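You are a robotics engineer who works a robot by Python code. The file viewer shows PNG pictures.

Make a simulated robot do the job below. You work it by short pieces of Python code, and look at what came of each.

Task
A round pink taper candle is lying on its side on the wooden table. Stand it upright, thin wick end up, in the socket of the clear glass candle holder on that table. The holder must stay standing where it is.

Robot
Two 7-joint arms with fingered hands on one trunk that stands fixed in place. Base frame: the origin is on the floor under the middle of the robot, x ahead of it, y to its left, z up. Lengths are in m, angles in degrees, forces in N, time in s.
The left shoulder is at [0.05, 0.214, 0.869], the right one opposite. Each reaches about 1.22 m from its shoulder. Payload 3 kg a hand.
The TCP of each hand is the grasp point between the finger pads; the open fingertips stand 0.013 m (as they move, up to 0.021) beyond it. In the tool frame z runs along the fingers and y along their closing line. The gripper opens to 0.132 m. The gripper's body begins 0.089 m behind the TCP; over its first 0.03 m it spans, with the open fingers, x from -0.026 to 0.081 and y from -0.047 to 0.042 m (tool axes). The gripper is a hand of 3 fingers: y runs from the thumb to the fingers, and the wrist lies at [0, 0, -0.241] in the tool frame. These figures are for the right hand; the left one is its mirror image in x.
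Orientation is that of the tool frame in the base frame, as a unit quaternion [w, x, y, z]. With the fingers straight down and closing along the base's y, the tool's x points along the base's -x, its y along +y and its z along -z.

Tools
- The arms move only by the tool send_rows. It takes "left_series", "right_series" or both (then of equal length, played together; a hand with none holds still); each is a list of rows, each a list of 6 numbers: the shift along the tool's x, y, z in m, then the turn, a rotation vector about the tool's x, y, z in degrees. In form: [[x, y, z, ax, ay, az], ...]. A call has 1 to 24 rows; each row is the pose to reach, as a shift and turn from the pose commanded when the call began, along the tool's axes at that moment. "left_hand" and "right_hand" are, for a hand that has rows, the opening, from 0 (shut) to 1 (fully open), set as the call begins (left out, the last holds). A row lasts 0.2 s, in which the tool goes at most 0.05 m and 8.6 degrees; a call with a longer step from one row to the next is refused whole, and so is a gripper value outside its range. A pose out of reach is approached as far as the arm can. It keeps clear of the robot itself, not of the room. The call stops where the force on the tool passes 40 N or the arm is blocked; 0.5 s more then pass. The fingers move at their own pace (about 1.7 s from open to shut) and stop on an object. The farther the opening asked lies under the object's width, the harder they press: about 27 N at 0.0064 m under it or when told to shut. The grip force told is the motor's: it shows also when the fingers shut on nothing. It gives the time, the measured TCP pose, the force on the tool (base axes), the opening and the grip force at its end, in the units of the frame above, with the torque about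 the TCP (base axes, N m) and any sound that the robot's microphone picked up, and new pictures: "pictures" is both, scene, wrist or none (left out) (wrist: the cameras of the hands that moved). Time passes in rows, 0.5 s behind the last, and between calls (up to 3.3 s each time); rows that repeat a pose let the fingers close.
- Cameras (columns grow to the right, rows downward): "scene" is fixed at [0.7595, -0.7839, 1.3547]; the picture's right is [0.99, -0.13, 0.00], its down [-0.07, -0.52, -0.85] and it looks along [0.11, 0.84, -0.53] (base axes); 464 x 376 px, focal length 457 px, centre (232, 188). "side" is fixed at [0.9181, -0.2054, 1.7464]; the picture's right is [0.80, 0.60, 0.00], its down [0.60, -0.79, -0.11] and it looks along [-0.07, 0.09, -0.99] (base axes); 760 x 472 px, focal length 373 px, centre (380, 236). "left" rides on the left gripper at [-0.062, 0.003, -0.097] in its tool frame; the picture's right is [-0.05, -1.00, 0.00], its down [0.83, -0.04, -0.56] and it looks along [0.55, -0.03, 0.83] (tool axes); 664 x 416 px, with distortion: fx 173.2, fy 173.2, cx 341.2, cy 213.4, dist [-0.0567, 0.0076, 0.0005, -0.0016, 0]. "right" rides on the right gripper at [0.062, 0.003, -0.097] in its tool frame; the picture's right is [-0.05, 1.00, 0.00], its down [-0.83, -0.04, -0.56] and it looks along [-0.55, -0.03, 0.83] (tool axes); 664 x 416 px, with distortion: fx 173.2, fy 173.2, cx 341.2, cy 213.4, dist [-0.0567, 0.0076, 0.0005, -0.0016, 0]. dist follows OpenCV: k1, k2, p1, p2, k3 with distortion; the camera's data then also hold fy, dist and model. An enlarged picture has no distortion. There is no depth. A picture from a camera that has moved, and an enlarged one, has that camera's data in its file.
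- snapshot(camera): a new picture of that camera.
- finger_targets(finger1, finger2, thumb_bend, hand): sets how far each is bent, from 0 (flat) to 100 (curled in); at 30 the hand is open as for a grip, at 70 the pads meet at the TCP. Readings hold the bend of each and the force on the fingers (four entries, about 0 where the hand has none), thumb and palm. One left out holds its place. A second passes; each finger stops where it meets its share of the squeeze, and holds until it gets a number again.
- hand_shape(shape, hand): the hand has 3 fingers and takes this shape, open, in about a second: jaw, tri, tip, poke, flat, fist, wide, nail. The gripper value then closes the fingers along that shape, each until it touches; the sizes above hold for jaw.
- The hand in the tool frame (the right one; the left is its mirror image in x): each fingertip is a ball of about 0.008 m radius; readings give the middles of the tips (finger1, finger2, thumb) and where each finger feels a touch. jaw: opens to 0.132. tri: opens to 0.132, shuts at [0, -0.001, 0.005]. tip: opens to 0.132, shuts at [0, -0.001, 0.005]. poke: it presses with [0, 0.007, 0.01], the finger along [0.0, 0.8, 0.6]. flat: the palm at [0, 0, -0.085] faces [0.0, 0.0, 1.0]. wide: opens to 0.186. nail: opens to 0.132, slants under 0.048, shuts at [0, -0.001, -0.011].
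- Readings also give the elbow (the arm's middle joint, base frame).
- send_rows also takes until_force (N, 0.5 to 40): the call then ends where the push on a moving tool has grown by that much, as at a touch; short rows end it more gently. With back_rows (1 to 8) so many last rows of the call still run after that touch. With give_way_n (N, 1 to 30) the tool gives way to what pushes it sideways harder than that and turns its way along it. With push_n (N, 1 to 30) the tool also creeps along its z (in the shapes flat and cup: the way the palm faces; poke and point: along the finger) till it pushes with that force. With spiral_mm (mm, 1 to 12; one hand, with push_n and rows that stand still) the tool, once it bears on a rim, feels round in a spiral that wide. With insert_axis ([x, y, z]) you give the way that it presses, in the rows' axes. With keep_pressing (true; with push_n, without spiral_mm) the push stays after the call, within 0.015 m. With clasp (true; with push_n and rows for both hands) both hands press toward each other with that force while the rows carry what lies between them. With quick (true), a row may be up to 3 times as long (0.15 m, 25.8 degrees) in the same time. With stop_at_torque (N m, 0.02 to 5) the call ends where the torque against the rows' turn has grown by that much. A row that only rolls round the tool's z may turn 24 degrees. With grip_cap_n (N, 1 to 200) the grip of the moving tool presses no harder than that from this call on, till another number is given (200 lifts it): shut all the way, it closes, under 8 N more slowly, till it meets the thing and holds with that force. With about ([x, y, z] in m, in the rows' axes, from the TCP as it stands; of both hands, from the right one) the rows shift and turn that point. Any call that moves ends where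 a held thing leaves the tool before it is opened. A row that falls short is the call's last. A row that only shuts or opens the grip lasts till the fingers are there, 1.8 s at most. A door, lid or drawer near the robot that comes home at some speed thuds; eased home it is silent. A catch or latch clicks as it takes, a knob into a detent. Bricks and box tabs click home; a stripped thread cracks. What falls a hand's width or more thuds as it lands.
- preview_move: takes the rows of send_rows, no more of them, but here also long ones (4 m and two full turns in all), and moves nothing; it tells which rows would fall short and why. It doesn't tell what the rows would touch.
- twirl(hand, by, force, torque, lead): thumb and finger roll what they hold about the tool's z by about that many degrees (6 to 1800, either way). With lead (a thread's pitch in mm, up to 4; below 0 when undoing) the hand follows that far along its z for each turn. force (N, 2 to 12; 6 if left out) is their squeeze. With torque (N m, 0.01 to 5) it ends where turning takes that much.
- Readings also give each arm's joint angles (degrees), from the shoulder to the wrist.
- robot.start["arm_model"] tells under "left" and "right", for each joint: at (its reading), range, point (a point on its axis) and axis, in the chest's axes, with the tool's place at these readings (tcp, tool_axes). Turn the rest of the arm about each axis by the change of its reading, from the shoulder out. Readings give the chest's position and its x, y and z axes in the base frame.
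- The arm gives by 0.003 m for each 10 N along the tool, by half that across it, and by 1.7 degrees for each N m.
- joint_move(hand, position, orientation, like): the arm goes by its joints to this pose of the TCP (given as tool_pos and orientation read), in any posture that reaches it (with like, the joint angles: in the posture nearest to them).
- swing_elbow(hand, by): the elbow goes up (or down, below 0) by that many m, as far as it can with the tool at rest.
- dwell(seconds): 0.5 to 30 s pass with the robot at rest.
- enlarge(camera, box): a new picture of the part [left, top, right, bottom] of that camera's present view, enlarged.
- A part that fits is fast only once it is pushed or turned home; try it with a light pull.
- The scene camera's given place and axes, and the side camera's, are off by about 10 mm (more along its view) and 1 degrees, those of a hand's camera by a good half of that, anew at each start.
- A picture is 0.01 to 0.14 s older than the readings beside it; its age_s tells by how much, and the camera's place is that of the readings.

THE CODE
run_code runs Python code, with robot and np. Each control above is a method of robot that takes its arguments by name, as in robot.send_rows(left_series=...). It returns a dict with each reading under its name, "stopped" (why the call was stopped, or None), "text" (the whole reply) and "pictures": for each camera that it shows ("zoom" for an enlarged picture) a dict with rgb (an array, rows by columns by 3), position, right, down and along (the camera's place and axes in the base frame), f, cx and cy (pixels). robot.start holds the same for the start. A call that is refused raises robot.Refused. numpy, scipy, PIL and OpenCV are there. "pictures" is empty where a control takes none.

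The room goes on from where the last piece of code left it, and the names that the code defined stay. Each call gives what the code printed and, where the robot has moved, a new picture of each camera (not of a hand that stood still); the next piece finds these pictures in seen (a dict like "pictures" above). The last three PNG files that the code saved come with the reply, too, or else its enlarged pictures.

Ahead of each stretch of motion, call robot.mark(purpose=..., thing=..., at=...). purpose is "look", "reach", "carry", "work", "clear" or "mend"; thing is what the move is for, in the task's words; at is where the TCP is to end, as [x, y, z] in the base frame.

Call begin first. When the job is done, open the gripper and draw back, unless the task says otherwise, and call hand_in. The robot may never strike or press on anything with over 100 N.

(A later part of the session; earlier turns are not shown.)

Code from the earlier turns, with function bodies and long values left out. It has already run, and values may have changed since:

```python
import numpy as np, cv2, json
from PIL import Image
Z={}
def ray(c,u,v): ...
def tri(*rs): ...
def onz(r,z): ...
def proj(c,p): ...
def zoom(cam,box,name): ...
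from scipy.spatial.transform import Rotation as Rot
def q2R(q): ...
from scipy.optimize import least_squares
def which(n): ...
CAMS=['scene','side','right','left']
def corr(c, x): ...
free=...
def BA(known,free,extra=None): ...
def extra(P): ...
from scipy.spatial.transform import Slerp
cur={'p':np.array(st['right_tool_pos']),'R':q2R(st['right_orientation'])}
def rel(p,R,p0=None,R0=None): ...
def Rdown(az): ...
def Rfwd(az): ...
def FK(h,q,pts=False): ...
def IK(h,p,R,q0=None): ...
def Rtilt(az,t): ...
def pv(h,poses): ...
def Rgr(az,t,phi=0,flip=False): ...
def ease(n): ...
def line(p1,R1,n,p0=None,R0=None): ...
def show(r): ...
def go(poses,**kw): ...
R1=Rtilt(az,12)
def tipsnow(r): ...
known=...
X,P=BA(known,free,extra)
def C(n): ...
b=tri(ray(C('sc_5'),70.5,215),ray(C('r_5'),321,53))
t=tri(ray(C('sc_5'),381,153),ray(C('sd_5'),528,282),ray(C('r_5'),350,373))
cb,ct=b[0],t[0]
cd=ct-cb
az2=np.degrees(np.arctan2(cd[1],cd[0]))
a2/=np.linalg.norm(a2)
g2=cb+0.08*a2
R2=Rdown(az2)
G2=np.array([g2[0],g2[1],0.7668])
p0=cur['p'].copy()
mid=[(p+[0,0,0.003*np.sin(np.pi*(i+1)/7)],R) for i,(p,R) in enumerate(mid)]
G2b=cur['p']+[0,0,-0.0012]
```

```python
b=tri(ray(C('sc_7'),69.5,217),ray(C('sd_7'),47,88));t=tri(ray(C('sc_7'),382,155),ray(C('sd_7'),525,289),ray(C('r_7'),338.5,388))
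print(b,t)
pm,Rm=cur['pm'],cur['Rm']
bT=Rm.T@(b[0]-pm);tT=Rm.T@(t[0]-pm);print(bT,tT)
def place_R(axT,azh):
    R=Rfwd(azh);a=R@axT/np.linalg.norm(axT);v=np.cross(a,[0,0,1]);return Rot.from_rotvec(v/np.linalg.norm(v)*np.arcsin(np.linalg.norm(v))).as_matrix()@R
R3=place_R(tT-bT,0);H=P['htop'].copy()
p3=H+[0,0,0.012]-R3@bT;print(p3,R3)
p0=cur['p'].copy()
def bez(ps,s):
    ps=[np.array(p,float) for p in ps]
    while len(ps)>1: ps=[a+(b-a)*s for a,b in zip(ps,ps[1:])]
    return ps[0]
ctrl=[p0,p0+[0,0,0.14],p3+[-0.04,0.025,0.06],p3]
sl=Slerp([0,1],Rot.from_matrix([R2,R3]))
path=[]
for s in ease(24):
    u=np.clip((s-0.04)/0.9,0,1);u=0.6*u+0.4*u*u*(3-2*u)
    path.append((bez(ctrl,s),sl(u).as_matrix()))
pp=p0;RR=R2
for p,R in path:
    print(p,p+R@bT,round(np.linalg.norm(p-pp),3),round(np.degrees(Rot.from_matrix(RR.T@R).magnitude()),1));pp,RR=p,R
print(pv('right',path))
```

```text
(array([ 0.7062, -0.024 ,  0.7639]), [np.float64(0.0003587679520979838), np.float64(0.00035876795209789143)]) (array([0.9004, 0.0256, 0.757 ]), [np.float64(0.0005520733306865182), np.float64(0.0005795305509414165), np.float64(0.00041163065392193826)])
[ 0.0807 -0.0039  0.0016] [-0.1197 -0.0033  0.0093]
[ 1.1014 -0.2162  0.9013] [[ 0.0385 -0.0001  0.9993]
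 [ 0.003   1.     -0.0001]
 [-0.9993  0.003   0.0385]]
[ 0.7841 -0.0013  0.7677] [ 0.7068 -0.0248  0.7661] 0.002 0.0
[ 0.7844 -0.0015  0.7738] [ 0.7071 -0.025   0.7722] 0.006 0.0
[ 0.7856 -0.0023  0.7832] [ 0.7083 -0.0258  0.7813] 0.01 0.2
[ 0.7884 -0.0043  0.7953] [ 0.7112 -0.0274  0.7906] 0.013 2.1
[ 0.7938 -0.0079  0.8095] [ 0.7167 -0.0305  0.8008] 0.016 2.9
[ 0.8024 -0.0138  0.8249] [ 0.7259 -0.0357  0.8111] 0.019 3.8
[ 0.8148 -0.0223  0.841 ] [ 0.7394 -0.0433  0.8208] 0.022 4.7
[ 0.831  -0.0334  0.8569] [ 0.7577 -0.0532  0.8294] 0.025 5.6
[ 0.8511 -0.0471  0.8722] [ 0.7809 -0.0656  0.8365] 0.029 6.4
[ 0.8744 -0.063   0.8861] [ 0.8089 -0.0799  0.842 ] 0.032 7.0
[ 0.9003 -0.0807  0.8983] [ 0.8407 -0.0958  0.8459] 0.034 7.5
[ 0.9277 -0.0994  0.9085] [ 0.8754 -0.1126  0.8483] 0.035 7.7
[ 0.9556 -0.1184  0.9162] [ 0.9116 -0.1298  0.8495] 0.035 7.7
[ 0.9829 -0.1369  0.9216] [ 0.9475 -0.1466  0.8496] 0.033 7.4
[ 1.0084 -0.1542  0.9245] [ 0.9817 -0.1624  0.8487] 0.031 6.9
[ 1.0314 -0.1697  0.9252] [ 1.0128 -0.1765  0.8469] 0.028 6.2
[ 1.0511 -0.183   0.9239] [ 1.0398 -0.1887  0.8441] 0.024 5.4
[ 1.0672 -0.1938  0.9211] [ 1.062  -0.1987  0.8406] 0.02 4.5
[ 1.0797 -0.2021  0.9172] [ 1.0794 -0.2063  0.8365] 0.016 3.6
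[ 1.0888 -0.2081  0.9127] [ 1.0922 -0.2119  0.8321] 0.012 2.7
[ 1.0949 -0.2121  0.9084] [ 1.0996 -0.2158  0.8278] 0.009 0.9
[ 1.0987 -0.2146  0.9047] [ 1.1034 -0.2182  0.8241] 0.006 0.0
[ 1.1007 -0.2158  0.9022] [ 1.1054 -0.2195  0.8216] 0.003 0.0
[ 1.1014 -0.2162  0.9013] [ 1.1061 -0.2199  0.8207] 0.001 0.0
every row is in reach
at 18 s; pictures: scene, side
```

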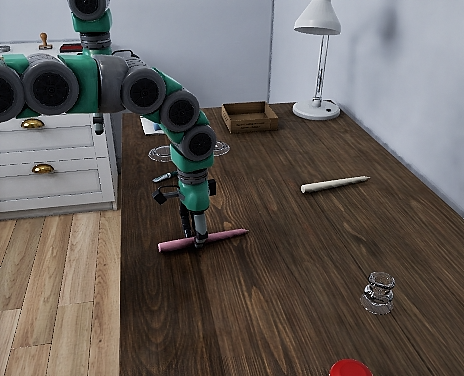

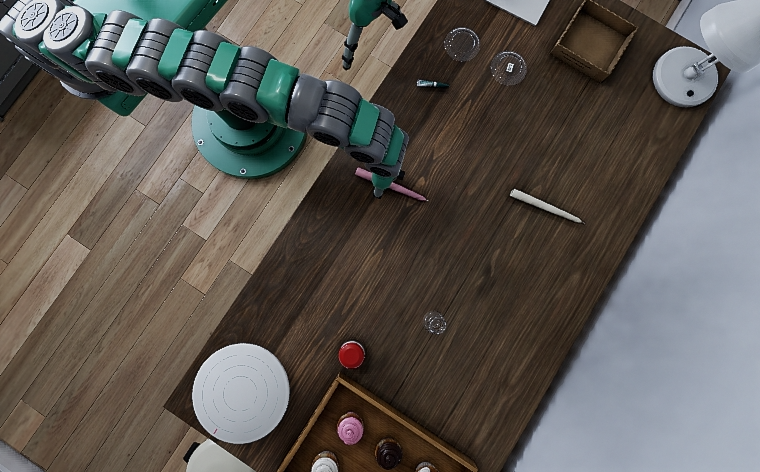

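```python
robot.mark(purpose="carry",thing="pink taper candle to the glass candle holder",at=[float(v) for v in p3])
r=go(path)
zoom('scene',[330,160,450,325],'sc_8');zoom('scene',[350,245,410,310],'sc_8h');zoom('side',[395,280,485,355],'sd_8');zoom('right',[250,0,410,100],'r_8')
```

```text
stopped None
clock 22.7
right_tool_pos [1.1021, -0.2164, 0.9007]
right_orientation [0.72, 0.0, 0.693, 0.001]
right_contact_force [-1.1, 0.2, -1.1]
right_moment [0.03, 0.0, 0.01]
right_opening 0.0144
right_finger_force 16.3
right_finger forces [7.0, 5.6, 0.0, 0.1, 12.5, 0.1]
right_fingertips [[0.0117, 0.0127, 0.0047], [-0.0121, 0.0133, 0.0047], [-0.0001, -0.0155, 0.0038]]
right_joint angles [15.2, 30.1, -10.6, 7.4, 11.1, -10.8, -99.6]
right_elbow [0.5926, -0.2384, 0.9963]
["right joints allow a turn about the tool's z of: [310.0, -130.0]"]
at 23 s; pictures: scene, right, side, sc_8h.png, sd_8.png, r_8.png
```

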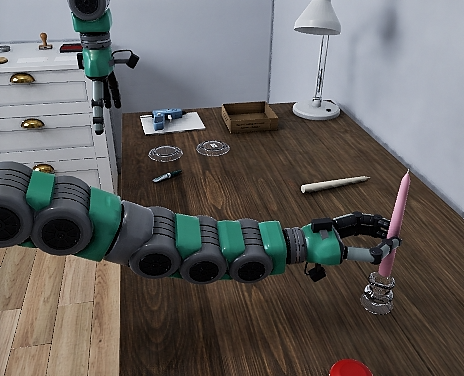

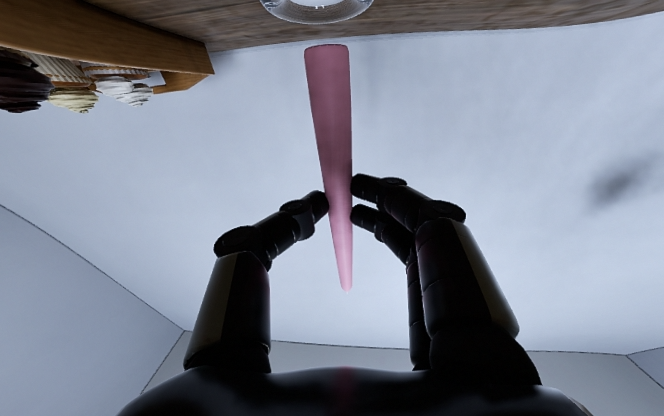

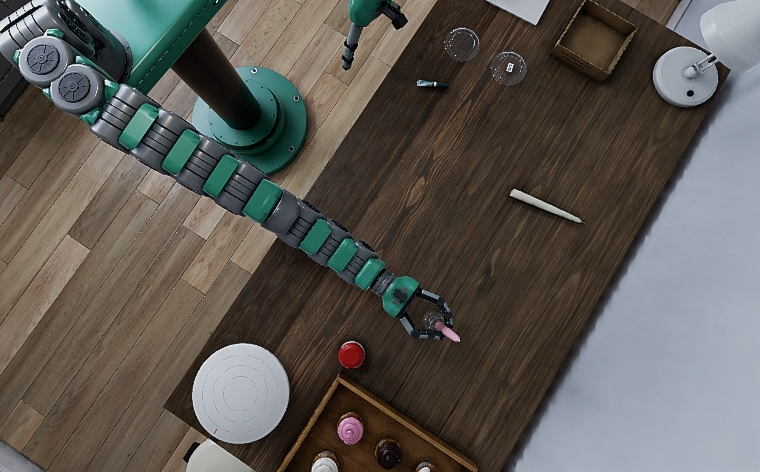

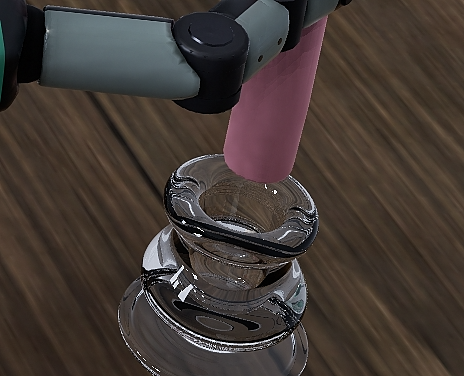

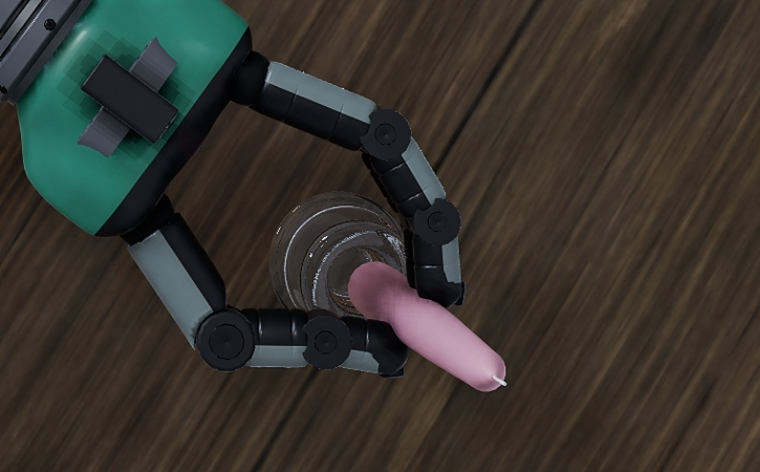

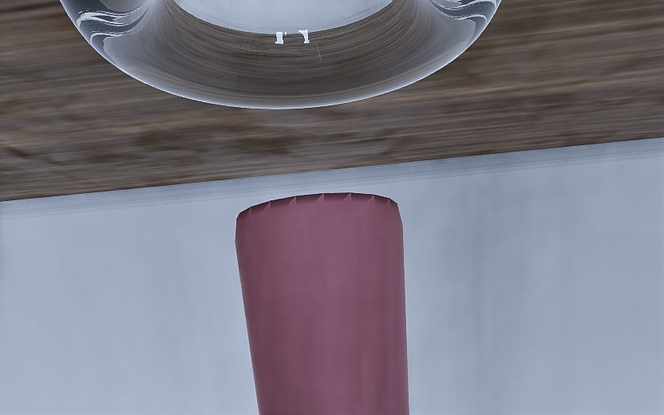

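```python
zoom('scene',[385,160,425,215],'sc_8t');zoom('side',[415,302,475,352],'sd_8h');zoom('right',[320,260,370,305],'r_8t');zoom('right',[240,0,400,60],'r_8h')
def up(n,k=2,box=None,name=None):
    im=Image.fromarray(Z[n]['rgb'])
    if box: im=im.crop(box)
    im.resize((im.width*k,im.height*k),Image.BICUBIC).save((name or n)+'_u.png')
up('sc_8t');up('sd_8h');up('sc_8h',3)
```

```text
at 23 s; pictures: sc_8t_u.png, sd_8h_u.png, sc_8h_u.png
```

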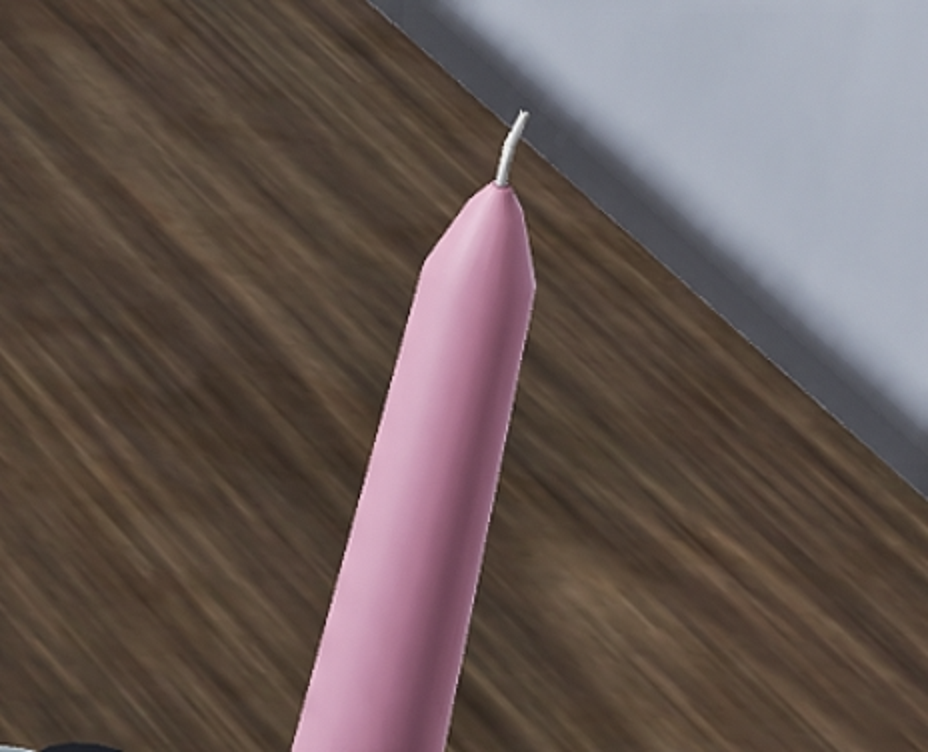

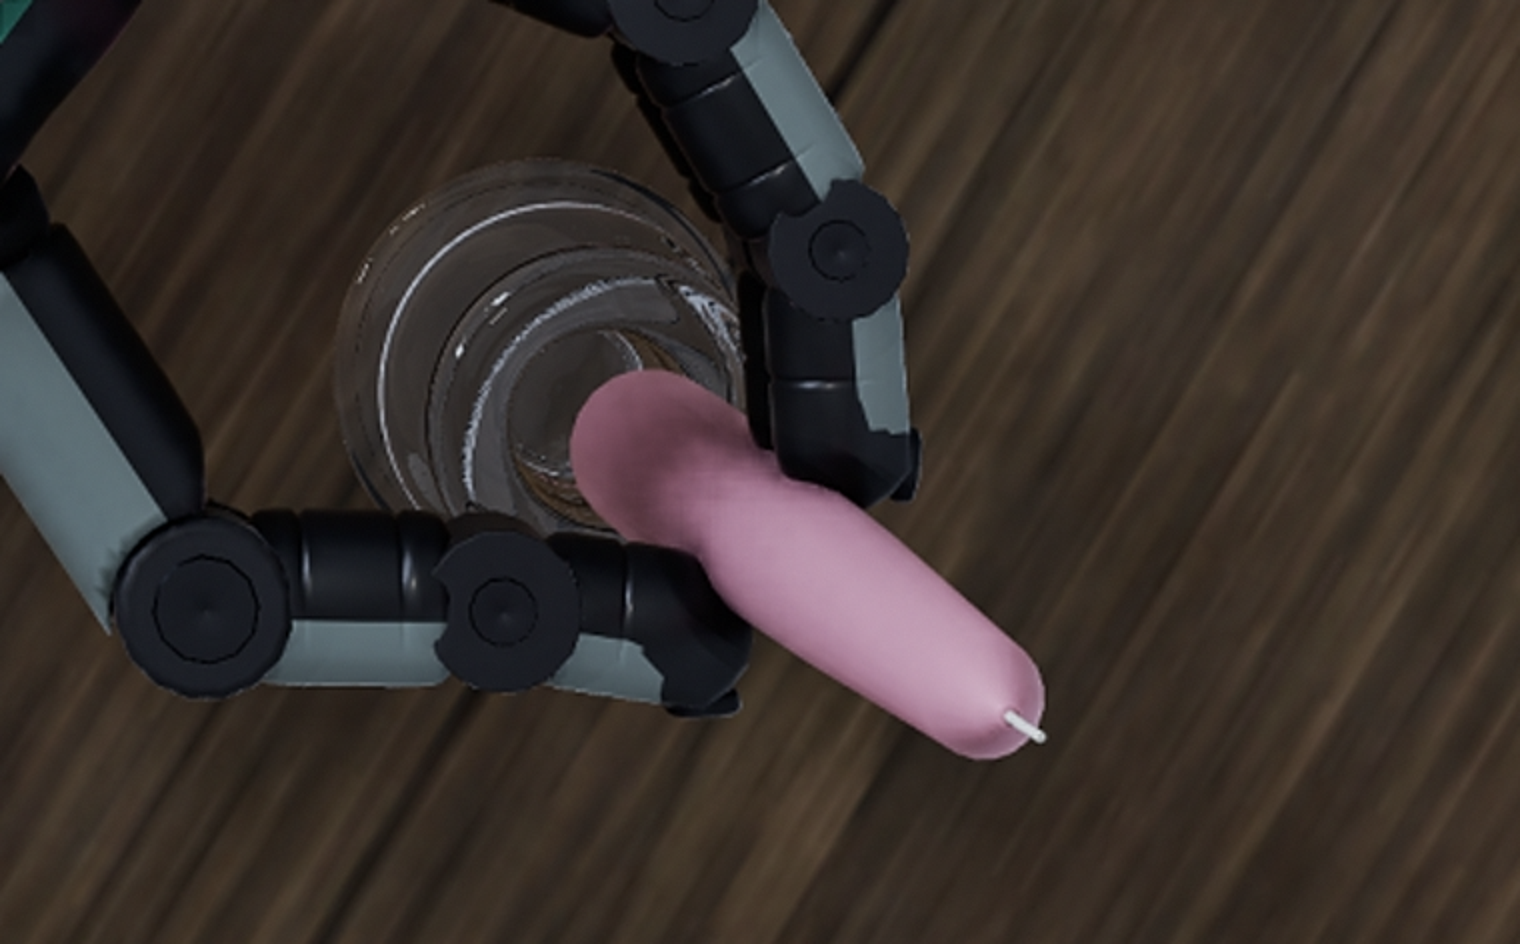

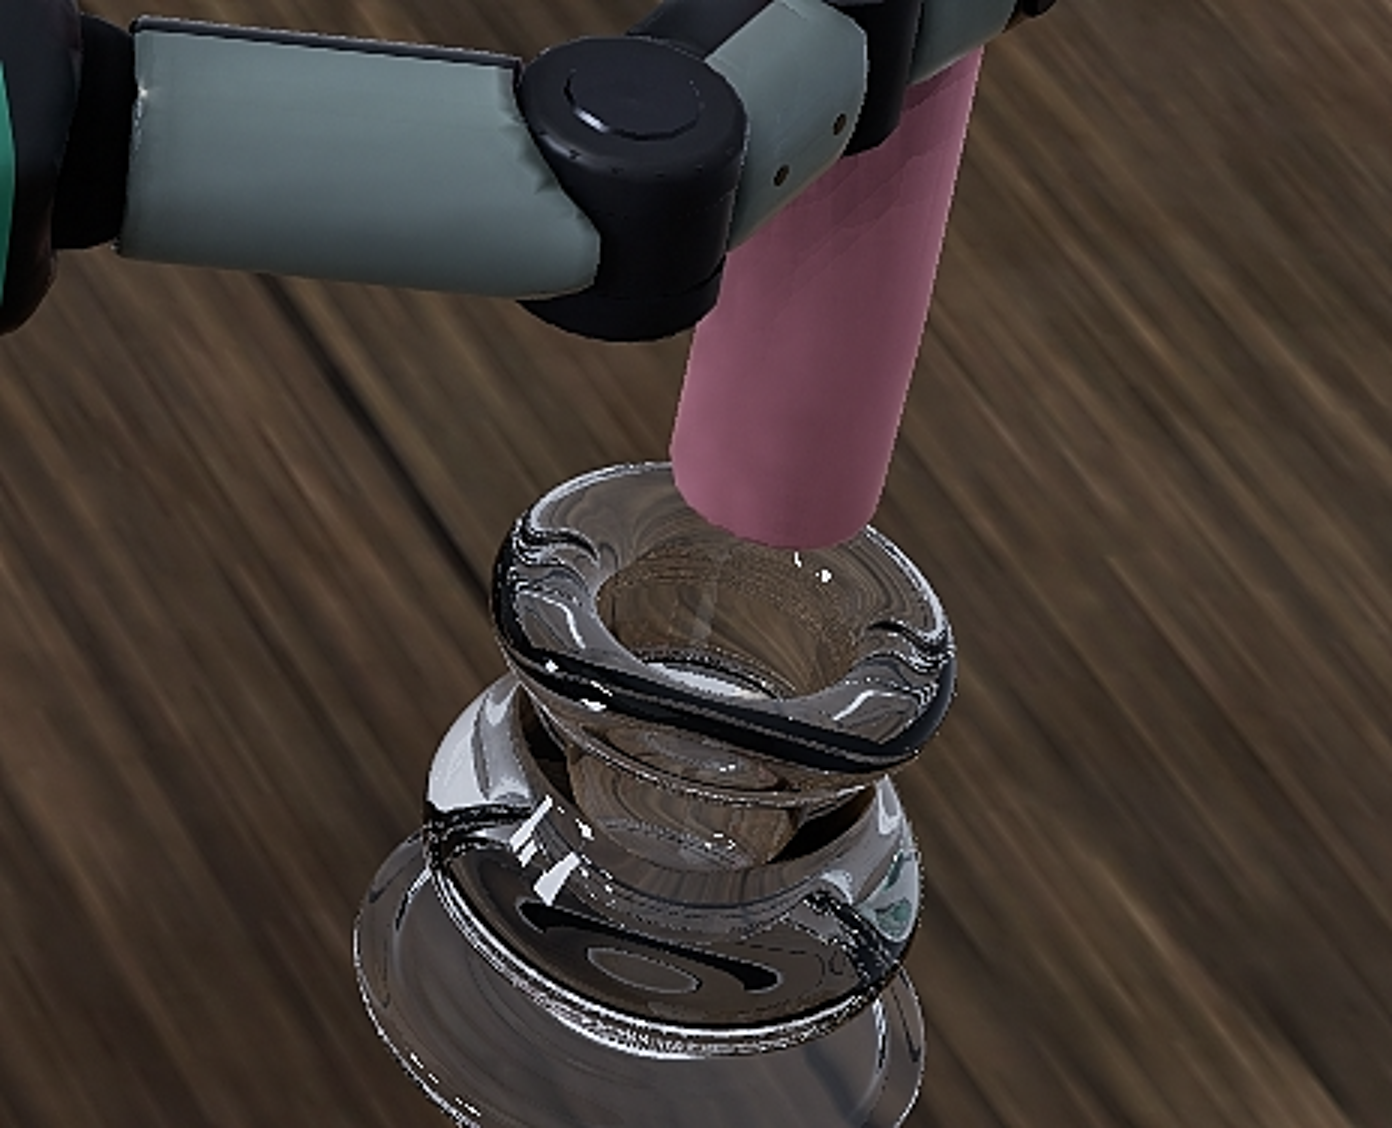

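View /workdir/runs/start0/r_8h.png

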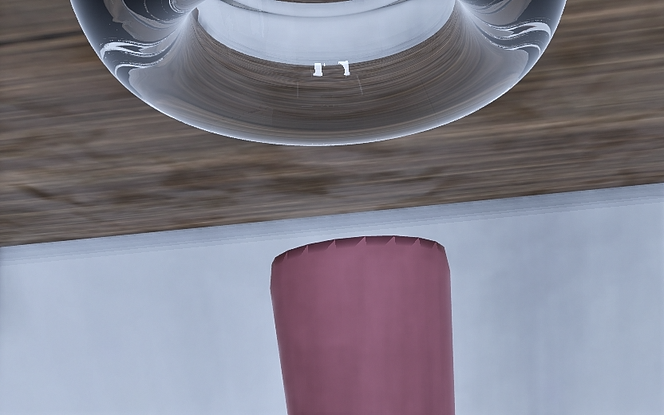

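View /workdir/runs/start0/r_8t.png

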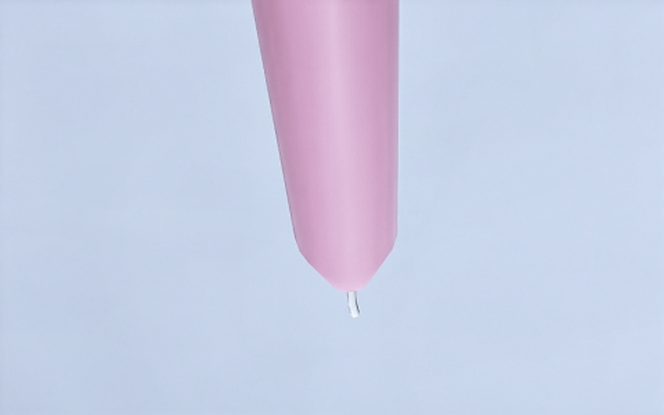

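```python
th=np.linspace(0,2*np.pi,720,endpoint=False);U=np.stack([np.cos(th),np.sin(th),0*th],1)
def ringdist(rr,c,Rr):
    o,d=rr;Q=c+Rr*U-o;return np.min(np.linalg.norm(np.cross(Q,d),axis=1))
def outer_res(rr,c,Rr,rt):
    # signed distance of the ray from a disc with rounded edge
    o,d=rr;hit=onz(rr,c[2]);s=1 if np.linalg.norm((hit-c)[:2])>Rr else -1
    return s*ringdist(rr,c,Rr)-rt
def sc(pts,k): return [((u+0.5)/k-0.5,(v+0.5)/k-0.5) for u,v in pts]
rim={'sc_8h':sc([(668,462),(620,465),(560,487),(520,522),(495,570),(492,605),(505,650),(880,528),(920,570),(947,620),(956,670),(948,715),(922,752)],3),
'sd_h':[(487,258),(478,295),(450,326),(415,341),(380,339),(345,320),(327,280),(330,235),(355,197),(400,177),(440,180),(470,205)],
'r_8h':[(70,0),(85,35),(110,72),(150,103),(200,127),(260,141),(320,146),(380,141),(440,124),(490,98),(530,64),(552,33),(567,0)]}
foot={'sc_8h':sc([(672,465),(682,497),(720,527),(770,545),(815,549),(855,538),(877,512)],3),
'sd_8h':sc([(700,386),(655,369),(615,378),(585,403),(571,445),(578,485),(603,520)],2),
'r_8h':[(271,285),(274,262),(300,246),(360,236),(420,239),(445,248),(450,268)]}
tipobs=[('sc_8t',sc([(501,184)],2)[0]),('sd_8h',sc([(1009,716)],2)[0]),('r_8t',(352,291))]
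def fit(rim,foot,tipobs,verbose=True):
    def res(x):
        c,Rr,rt,b,rb,t=x[:3],x[3],x[4],x[5:8],x[8],x[9:12]
        dx={k:x[12+3*i:15+3*i] for i,k in enumerate(['scene','side','right'])}
        def cc(n):
            d=dict(C(n));d['position']=d['position']+dx[which(n)];return d
        r=[]
        for n,pts in rim.items(): r+=[outer_res(ray(cc(n),*u),c,Rr,rt)/0.0003 for u in pts]
        for n,pts in foot.items(): r+=[outer_res(ray(cc(n),*u),b+[0,0,0.0008],rb-0.0008,0.0008)/0.0003 for u in pts]
        for n,u in tipobs:
            o,d=ray(cc(n),*u);r+=list(np.cross(t-o,d)/0.0007)
        r+=list(dx['scene']/0.002)+list(dx['side']/0.002)+list(dx['right']/0.001)+[(rt-0.003)/0.001]
        return np.array(r)
    x0=np.r_[H,0.018,0.003,cur['pm']+cur['Rm']@bT,0.0105,cur['pm']+cur['Rm']@tT,np.zeros(9)]
    s=least_squares(res,x0,x_scale=0.001,diff_step=None);x=s.x
    print('rim',x[:3],x[3:5],'foot',x[5:8],x[8],'tip',x[9:12]);print(x[12:]);print('rms',np.sqrt(np.mean(s.fun**2)))
    ax=x[9:12]-x[5:8];print('offset foot-rim',x[5:8]-x[:3],'tilt deg',np.degrees(ax[:2]/ax[2]),np.linalg.norm(ax))
    return x
xf=fit(rim,foot,tipobs)
print(cur['p'],cur['pm'],cur['Rm'].T@(xf[5:8]-cur['pm']))
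```

```text
rim [ 1.1026 -0.2209  0.8054] [0.0163 0.0056] foot [ 1.104  -0.2196  0.8232] 0.010693719754187203 tip [ 1.1063 -0.2162  1.02  ]
[ 0.0007  0.0042 -0.0081 -0.006  -0.0004  0.0057  0.0013 -0.001   0.0006]
rms 1.9925044743202653
offset foot-rim [0.0013 0.0012 0.0178] tilt deg [0.6831 1.0096] 0.1968135439299831
[ 1.1014 -0.2162  0.9013] [ 1.1021 -0.2164  0.9007] [ 0.0775 -0.0033 -0.0011]
at 23 s; pictures: none, as the robot has not moved
```

```python
free2={k:v for k,v in free.items() if k not in('htop','hbot')}
free2['b5']=[('sc_5',(70.5,215),1.5),('r_5',(321,53),2)]
free2['t5']=[('sc_5',(381,153),1.5),('sd_5',(528,282),2),('r_5',(350,373),2)]
free2['b7']=[('sc_7',(69.5,217),1.5),('sd_7',(47,88),2)]
free2['t7']=[('sc_7',(382,155),1.5),('sd_7',(525,289),2),('r_7',(338.5,388),2)]
free2['t8']=[(n,u,3) for n,u in tipobs]
free2['w8']=[('sc_8t',sc([(525,113)],2)[0],3),('sd_8h',sc([(1043,738)],2)[0],3),('r_8t',(355,317),5)]
rim2=dict(rim)
rim2['r_h']=[(292,278),(300,300),(325,314),(355,318),(390,311),(412,296),(421,272)]
rim2['r_2h']=[(162,295),(172,315),(210,334),(260,344),(320,349),(362,343),(383,320)]
def ringd(rr,c,Rr):
    o,d=rr;Q=c+Rr*U-o;D=np.linalg.norm(np.cross(Q,d),axis=1);return D.min()
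def joint(rim,foot,free,tipname):
    names=list(free);n0=24+3*len(names)
    x0=np.zeros(n0+9)
    x0[:24]=np.concatenate([X[c] for c in CAMS])
    for i,n in enumerate(names): x0[24+3*i:27+3*i]=tri(*[ray(C(a),*u) for a,u,s in free[n]])[0]
    x0[n0:]=np.r_[H-[0,0,.002],0.017,0.004,xf[5:8],0.0105]
    sig=np.array([.007,.007,.012,.014,.014,.014]*2+[.004,.004,.005,.008,.008,.008]*2)
    def res(x):
        r=list(x[:24]/sig);cache={}
        def cc(a):
            if a not in cache: cache[a]=corr(Z[a],x[6*CAMS.index(which(a)):][:6])
            return cache[a]
        for a,Pk,u,s in known: r+=list((proj(cc(a),Pk)-u)/(s*1.3))
        Pp={n:x[24+3*i:27+3*i] for i,n in enumerate(names)}
        for n in names:
            for a,u,s in free[n]: r+=list((proj(cc(a),Pp[n])-u)/s)
        c,Rr,rt,b,rb=x[n0:n0+3],x[n0+3],x[n0+4],x[n0+5:n0+8],x[n0+8]
        for n,pts in rim.items(): r+=[outer_res(ray(cc(n),*u),c,Rr,rt)/(0.0005 if n in('sc_8h','sd_h','r_8h') else 0.002) for u in pts]
        for n,pts in foot.items(): r+=[outer_res(ray(cc(n),*u),b+[0,0,0.0008],rb-0.0008,0.0008)/0.0004 for u in pts]
        L=np.linalg.norm(Pp['ctip']-Pp['cbase'])
        r+=[(np.linalg.norm(Pp[tipname]-b)-L)/0.001,(np.linalg.norm(Pp['t7']-Pp['b7'])-L)/0.001,(Pp['cbase'][2]-Pp['b7'][2])/0.0007,(Pp['cbase'][2]-Pp['b5'][2])/0.0007,(Pp['cbase'][2]-0.7635)/0.001,(Pp['ctip'][2]-Pp['t7'][2])/0.0007,(Pp['wb'][2]-Pp['cbase'][2])/0.001,(rt-0.004)/0.002]
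        return np.array(r)
    s=least_squares(res,x0,x_scale=0.003,max_nfev=40);x=s.x
    cov=np.linalg.inv(s.jac.T@s.jac)
    Xn={c:x[6*i:6*i+6] for i,c in enumerate(CAMS)};Pp={n:x[24+3*i:27+3*i] for i,n in enumerate(names)}
    for c in CAMS: print(c,Xn[c][:3],np.degrees(Xn[c][3:]))
    print(Pp);print('chi2',2*s.cost,len(s.fun)-len(x))
    c,b=x[n0:n0+3],x[n0+5:n0+8];ax=Pp[tipname]-b
    J=np.zeros((3,len(x)));J[:,n0+5:n0+8]=np.eye(3);J[:,n0:n0+3]=-np.eye(3)
    print('rim',c,x[n0+3:n0+5],'foot',b,x[n0+8],'off',b-c,'sd',np.sqrt(np.diag(J@cov@J.T)),'tilt',np.degrees(ax[:2]/ax[2]),np.linalg.norm(ax))
    print(np.round(s.fun[24:],1))
    return Xn,Pp,c,x[n0+3:n0+5],b,x[n0+8]
Xn,Pp,rc,rr_,fb,frb=joint(rim2,foot,free2,'t8')
```

```text
scene [ 0.0016 -0.0019 -0.0182] [ 0.8516  0.0039 -0.3153]
side [0.0037 0.005  0.0122] [-0.2599 -0.1708  0.1036]
right [0.0003 0.0024 0.0033] [-0.1077 -0.214  -0.1693]
left [-0.0022  0.0006 -0.0006] [ 0.0195 -0.0696 -0.2445]
{'cbase': array([0.8322, 0.0109, 0.7627]), 'ctip': array([1.0259, 0.0581, 0.7562]), 'wick': array([1.0336, 0.0599, 0.7558]), 'gtip': array([0.7623, 0.3204, 0.758 ]), 'g1': array([0.6899, 0.2702, 0.7555]), 'g2': array([0.6815, 0.2861, 0.7531]), 'lab': array([0.8654, 0.4612, 0.7628]), 'wb': array([1.0694, 0.1767, 0.7624]), 'b5': array([ 0.7056, -0.0211,  0.7624]), 't5': array([0.899 , 0.0281, 0.7554]), 'b7': array([ 0.7053, -0.0232,  0.7627]), 't7': array([0.8992, 0.0252, 0.7559]), 't8': array([ 1.1097, -0.2155,  1.0223]), 'w8': array([ 1.1112, -0.2152,  1.0311])}
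chi2 184.45875691468393 136
rim [ 1.1055 -0.2199  0.8051] [0.0166 0.0054] foot [ 1.1071 -0.2187  0.8228] 0.010572556757518718 off [0.0015 0.0012 0.0177] sd [0.0003 0.0002 0.0005] tilt [0.7554 0.9343] 0.199535619596665
[-0.7 -0.  -0.3  0.   0.3 -0.7  0.8  1.  -0.2  0.7  0.   0.1 -0.7 -0.
 -1.   0.2 -0.2  1.2 -1.  -1.6  0.5  0.4 -0.1  1.1 -0.2  1.6  0.1  0.1
 -0.3 -1.2  0.4 -1.1  0.6  1.4  0.2 -0.9 -0.3 -0.3  0.7  0.8  0.1 -0.7
  0.1 -0.4 -0.3  0.6  0.5 -0.2 -0.4  0.2  0.3 -0.2 -0.4  0.4  0.1 -0.
 -0.3 -0.1  0.3  0.2  0.2 -0.2 -0.4  0.1  0.3 -0.1  0.4  0.1 -0.3 -0.3
 -0.1  0.3 -0.2  0.  -0.7 -0.2 -0.1  0.4 -1.1 -0.3  0.5  0.8  0.1 -0.1
 -0.3 -0.3  0.4  0.4 -1.  -0.2  0.1  0.3 -0.3  0.8 -0.8 -0.   0.4  0.3
 -0.2 -0.1 -0.3  0.1  0.1  0.4  0.1  0.  -0.   0.7  1.3  1.9  3.   3.4
  3.2  0.3  0.1  0.1  0.8  1.7  2.  -1.3 -1.5 -1.9 -0.9 -0.1  0.8 -2.2
 -4.5 -5.1 -3.8 -0.8 -0.8  0.9  0.9  0.7 -0.1 -0.3 -0.3 -0.1 -0.1 -0.3
 -0.4  0.2  0.8  1.4  0.8  0.6 -0.1 -0.   0.1  0.2  0.3 -0.2 -0.5 -0.3
 -0.5 -0.3  0.7  1.1 -2.2 -0.9 -0.8 -0.5  0.   0.5  0.4 -0.4  0.8  1.1
  1.5  0.9  0.2 -0.2 -0.8 -1.1  0.1  0.5  0.4  0.2 -0.7  0.1  0.4  0.1
  0.4 -0.8  0.4 -0.3  0.7]
at 23 s; pictures: none, as the robot has not moved
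```

```python
X=Xn
def overlay(n,circles,k=2,name=None,box=None):
    im=np.array(Image.fromarray(Z[n]['rgb']).resize((Z[n]['rgb'].shape[1]*k,Z[n]['rgb'].shape[0]*k),Image.BICUBIC))
    for c,rad,col in circles:
        for u in U[::8]:
            p=(proj(C(n),c+rad*u)+0.5)*k-0.5
            cv2.circle(im,(int(round(p[0])),int(round(p[1]))),1,col,-1)
    im=Image.fromarray(im)
    if box: im=im.crop([b*k for b in box])
    im.save((name or n)+'_o.png')
cs=[(rc+[0,0,0.002],0.0215,(255,0,0)),(rc,0.0122,(0,255,0)),(np.r_[rc[:2],0.7545],0.03,(0,200,255))]
overlay('sd_h',cs,4,box=[240,100,510,360]);overlay('sc_h',cs,3,box=[100,50,340,330]);overlay('r_8h',cs+[(fb,frb,(255,255,0))],2)
```

```text
at 23 s; pictures: sd_h_o.png, sc_h_o.png, r_8h_o.png
```

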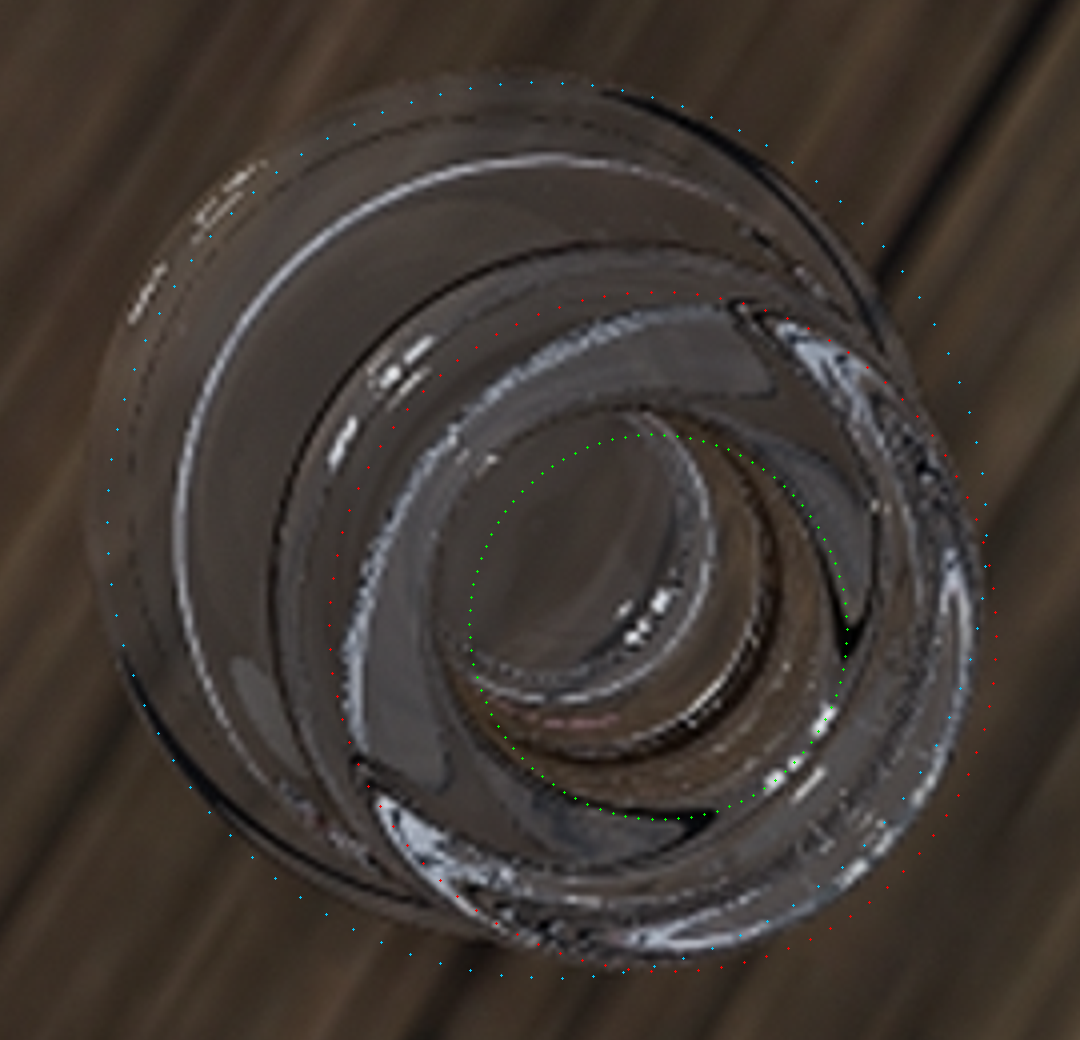

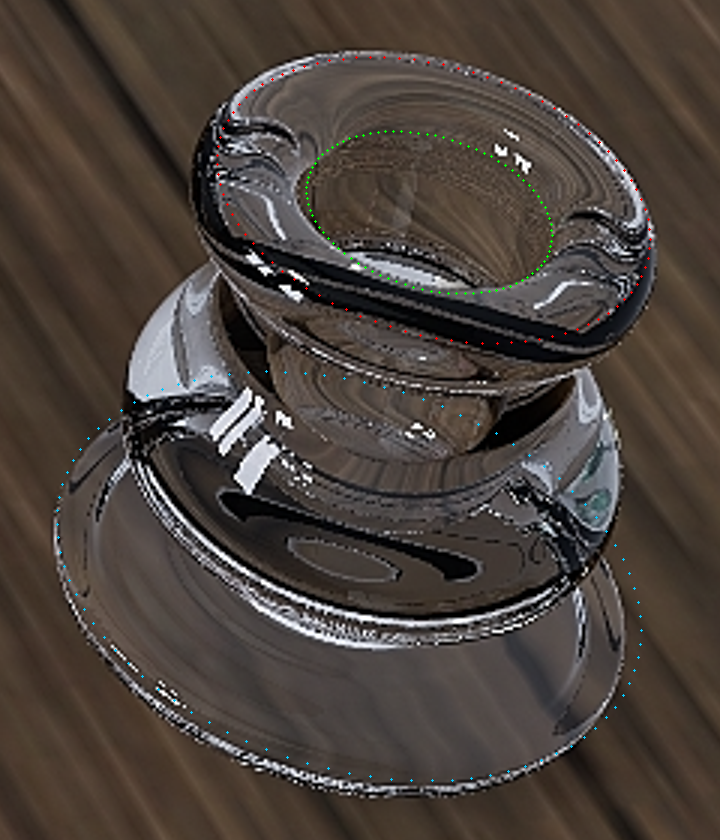

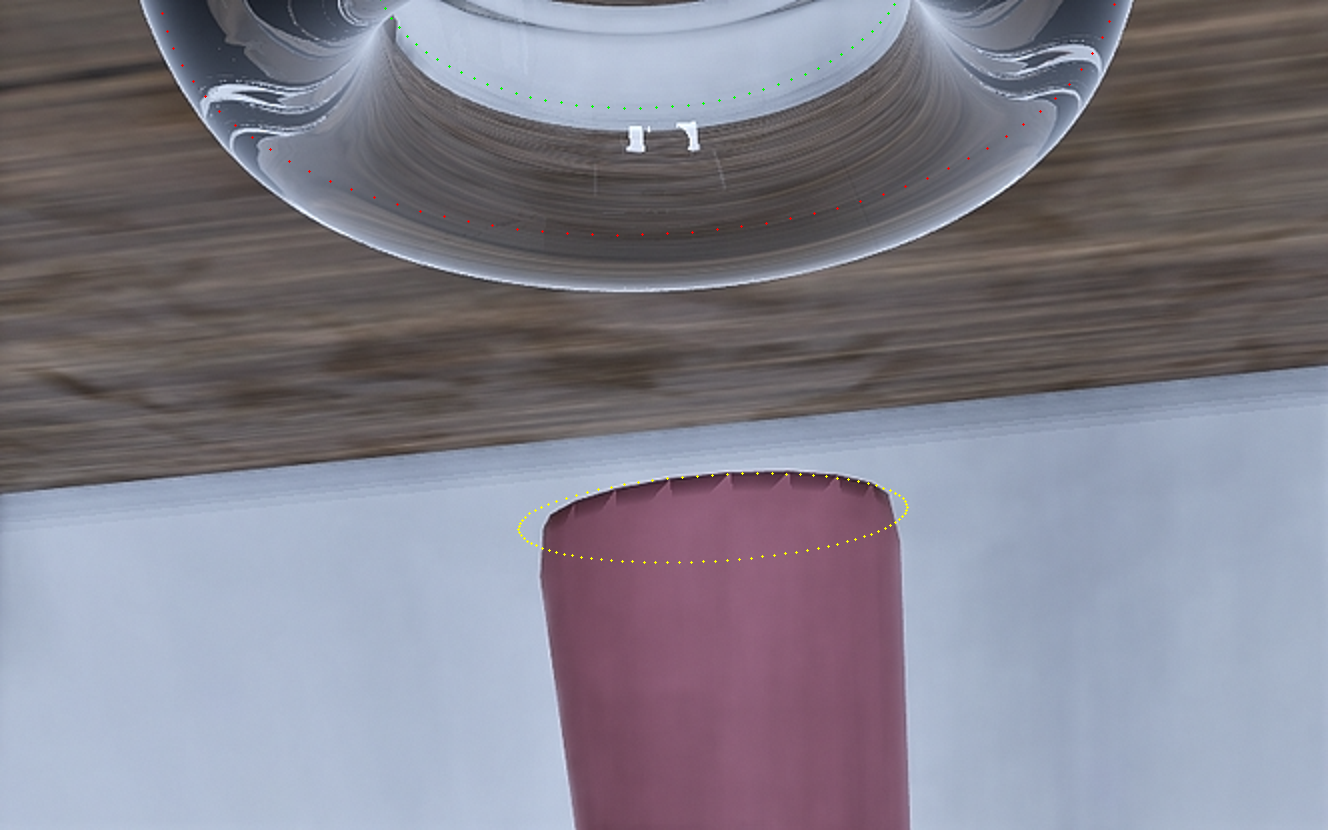

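```python
ax=Pp['t8']-fb;ax/=np.linalg.norm(ax);v=np.cross(ax,[0,0,1]);dR=Rot.from_rotvec(v).as_matrix()
dfoot=np.array([-0.0022,-0.0011,-0.016])
arm=cur['pm']-fb
p4=cur['p']+dfoot+(dR@arm-arm);R4=dR@cur['R'];print(p4,np.degrees(v))
robot.mark(purpose="carry",thing="pink taper candle into the holder's socket",at=[float(p4[0]),float(p4[1]),0.863])
p0=cur['p'].copy();R0=cur['R'];sl=Slerp([0,1],Rot.from_matrix([R0,R4]))
poses=[]
for s,u in zip([0.12,0.35,0.62,0.85,1],[0.35,0.75,1,1,1]):
    p=p0+(p4-p0)*u;p[2]=p0[2]+(p4[2]-p0[2])*s;poses.append((p,sl(u).as_matrix()))
r=go(poses)
zoom('scene',[350,245,410,310],'sc_9h');zoom('side',[415,302,475,352],'sd_9h');zoom('right',[240,0,400,90],'r_9h');up('sc_9h');up('sd_9h');up('r_9h')
```

```text
[ 1.0981 -0.2186  0.8853] [ 0.9341 -0.7552  0.    ]
stopped None
clock 24.0
right_tool_pos [1.0981, -0.2195, 0.8851]
right_orientation [0.726, 0.004, 0.688, 0.006]
right_contact_force [-0.1, -0.9, 0.7]
right_moment [0.01, -0.03, 0.0]
right_opening 0.0144
right_finger_force 15.7
right_finger forces [7.0, 5.6, 0.1, 0.1, 12.5, 0.0]
right_fingertips [[0.0117, 0.0127, 0.0047], [-0.0121, 0.0133, 0.0047], [-0.0001, -0.0155, 0.0038]]
right_joint angles [15.9, 30.8, -10.9, 7.2, 10.2, -11.5, -98.8]
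right_elbow [0.5917, -0.2417, 0.9819]
["right joints allow a turn about the tool's z of: [300.0, -120.0]"]
at 24 s; pictures: scene, right, side, sc_9h_u.png, sd_9h_u.png, r_9h_u.png
```

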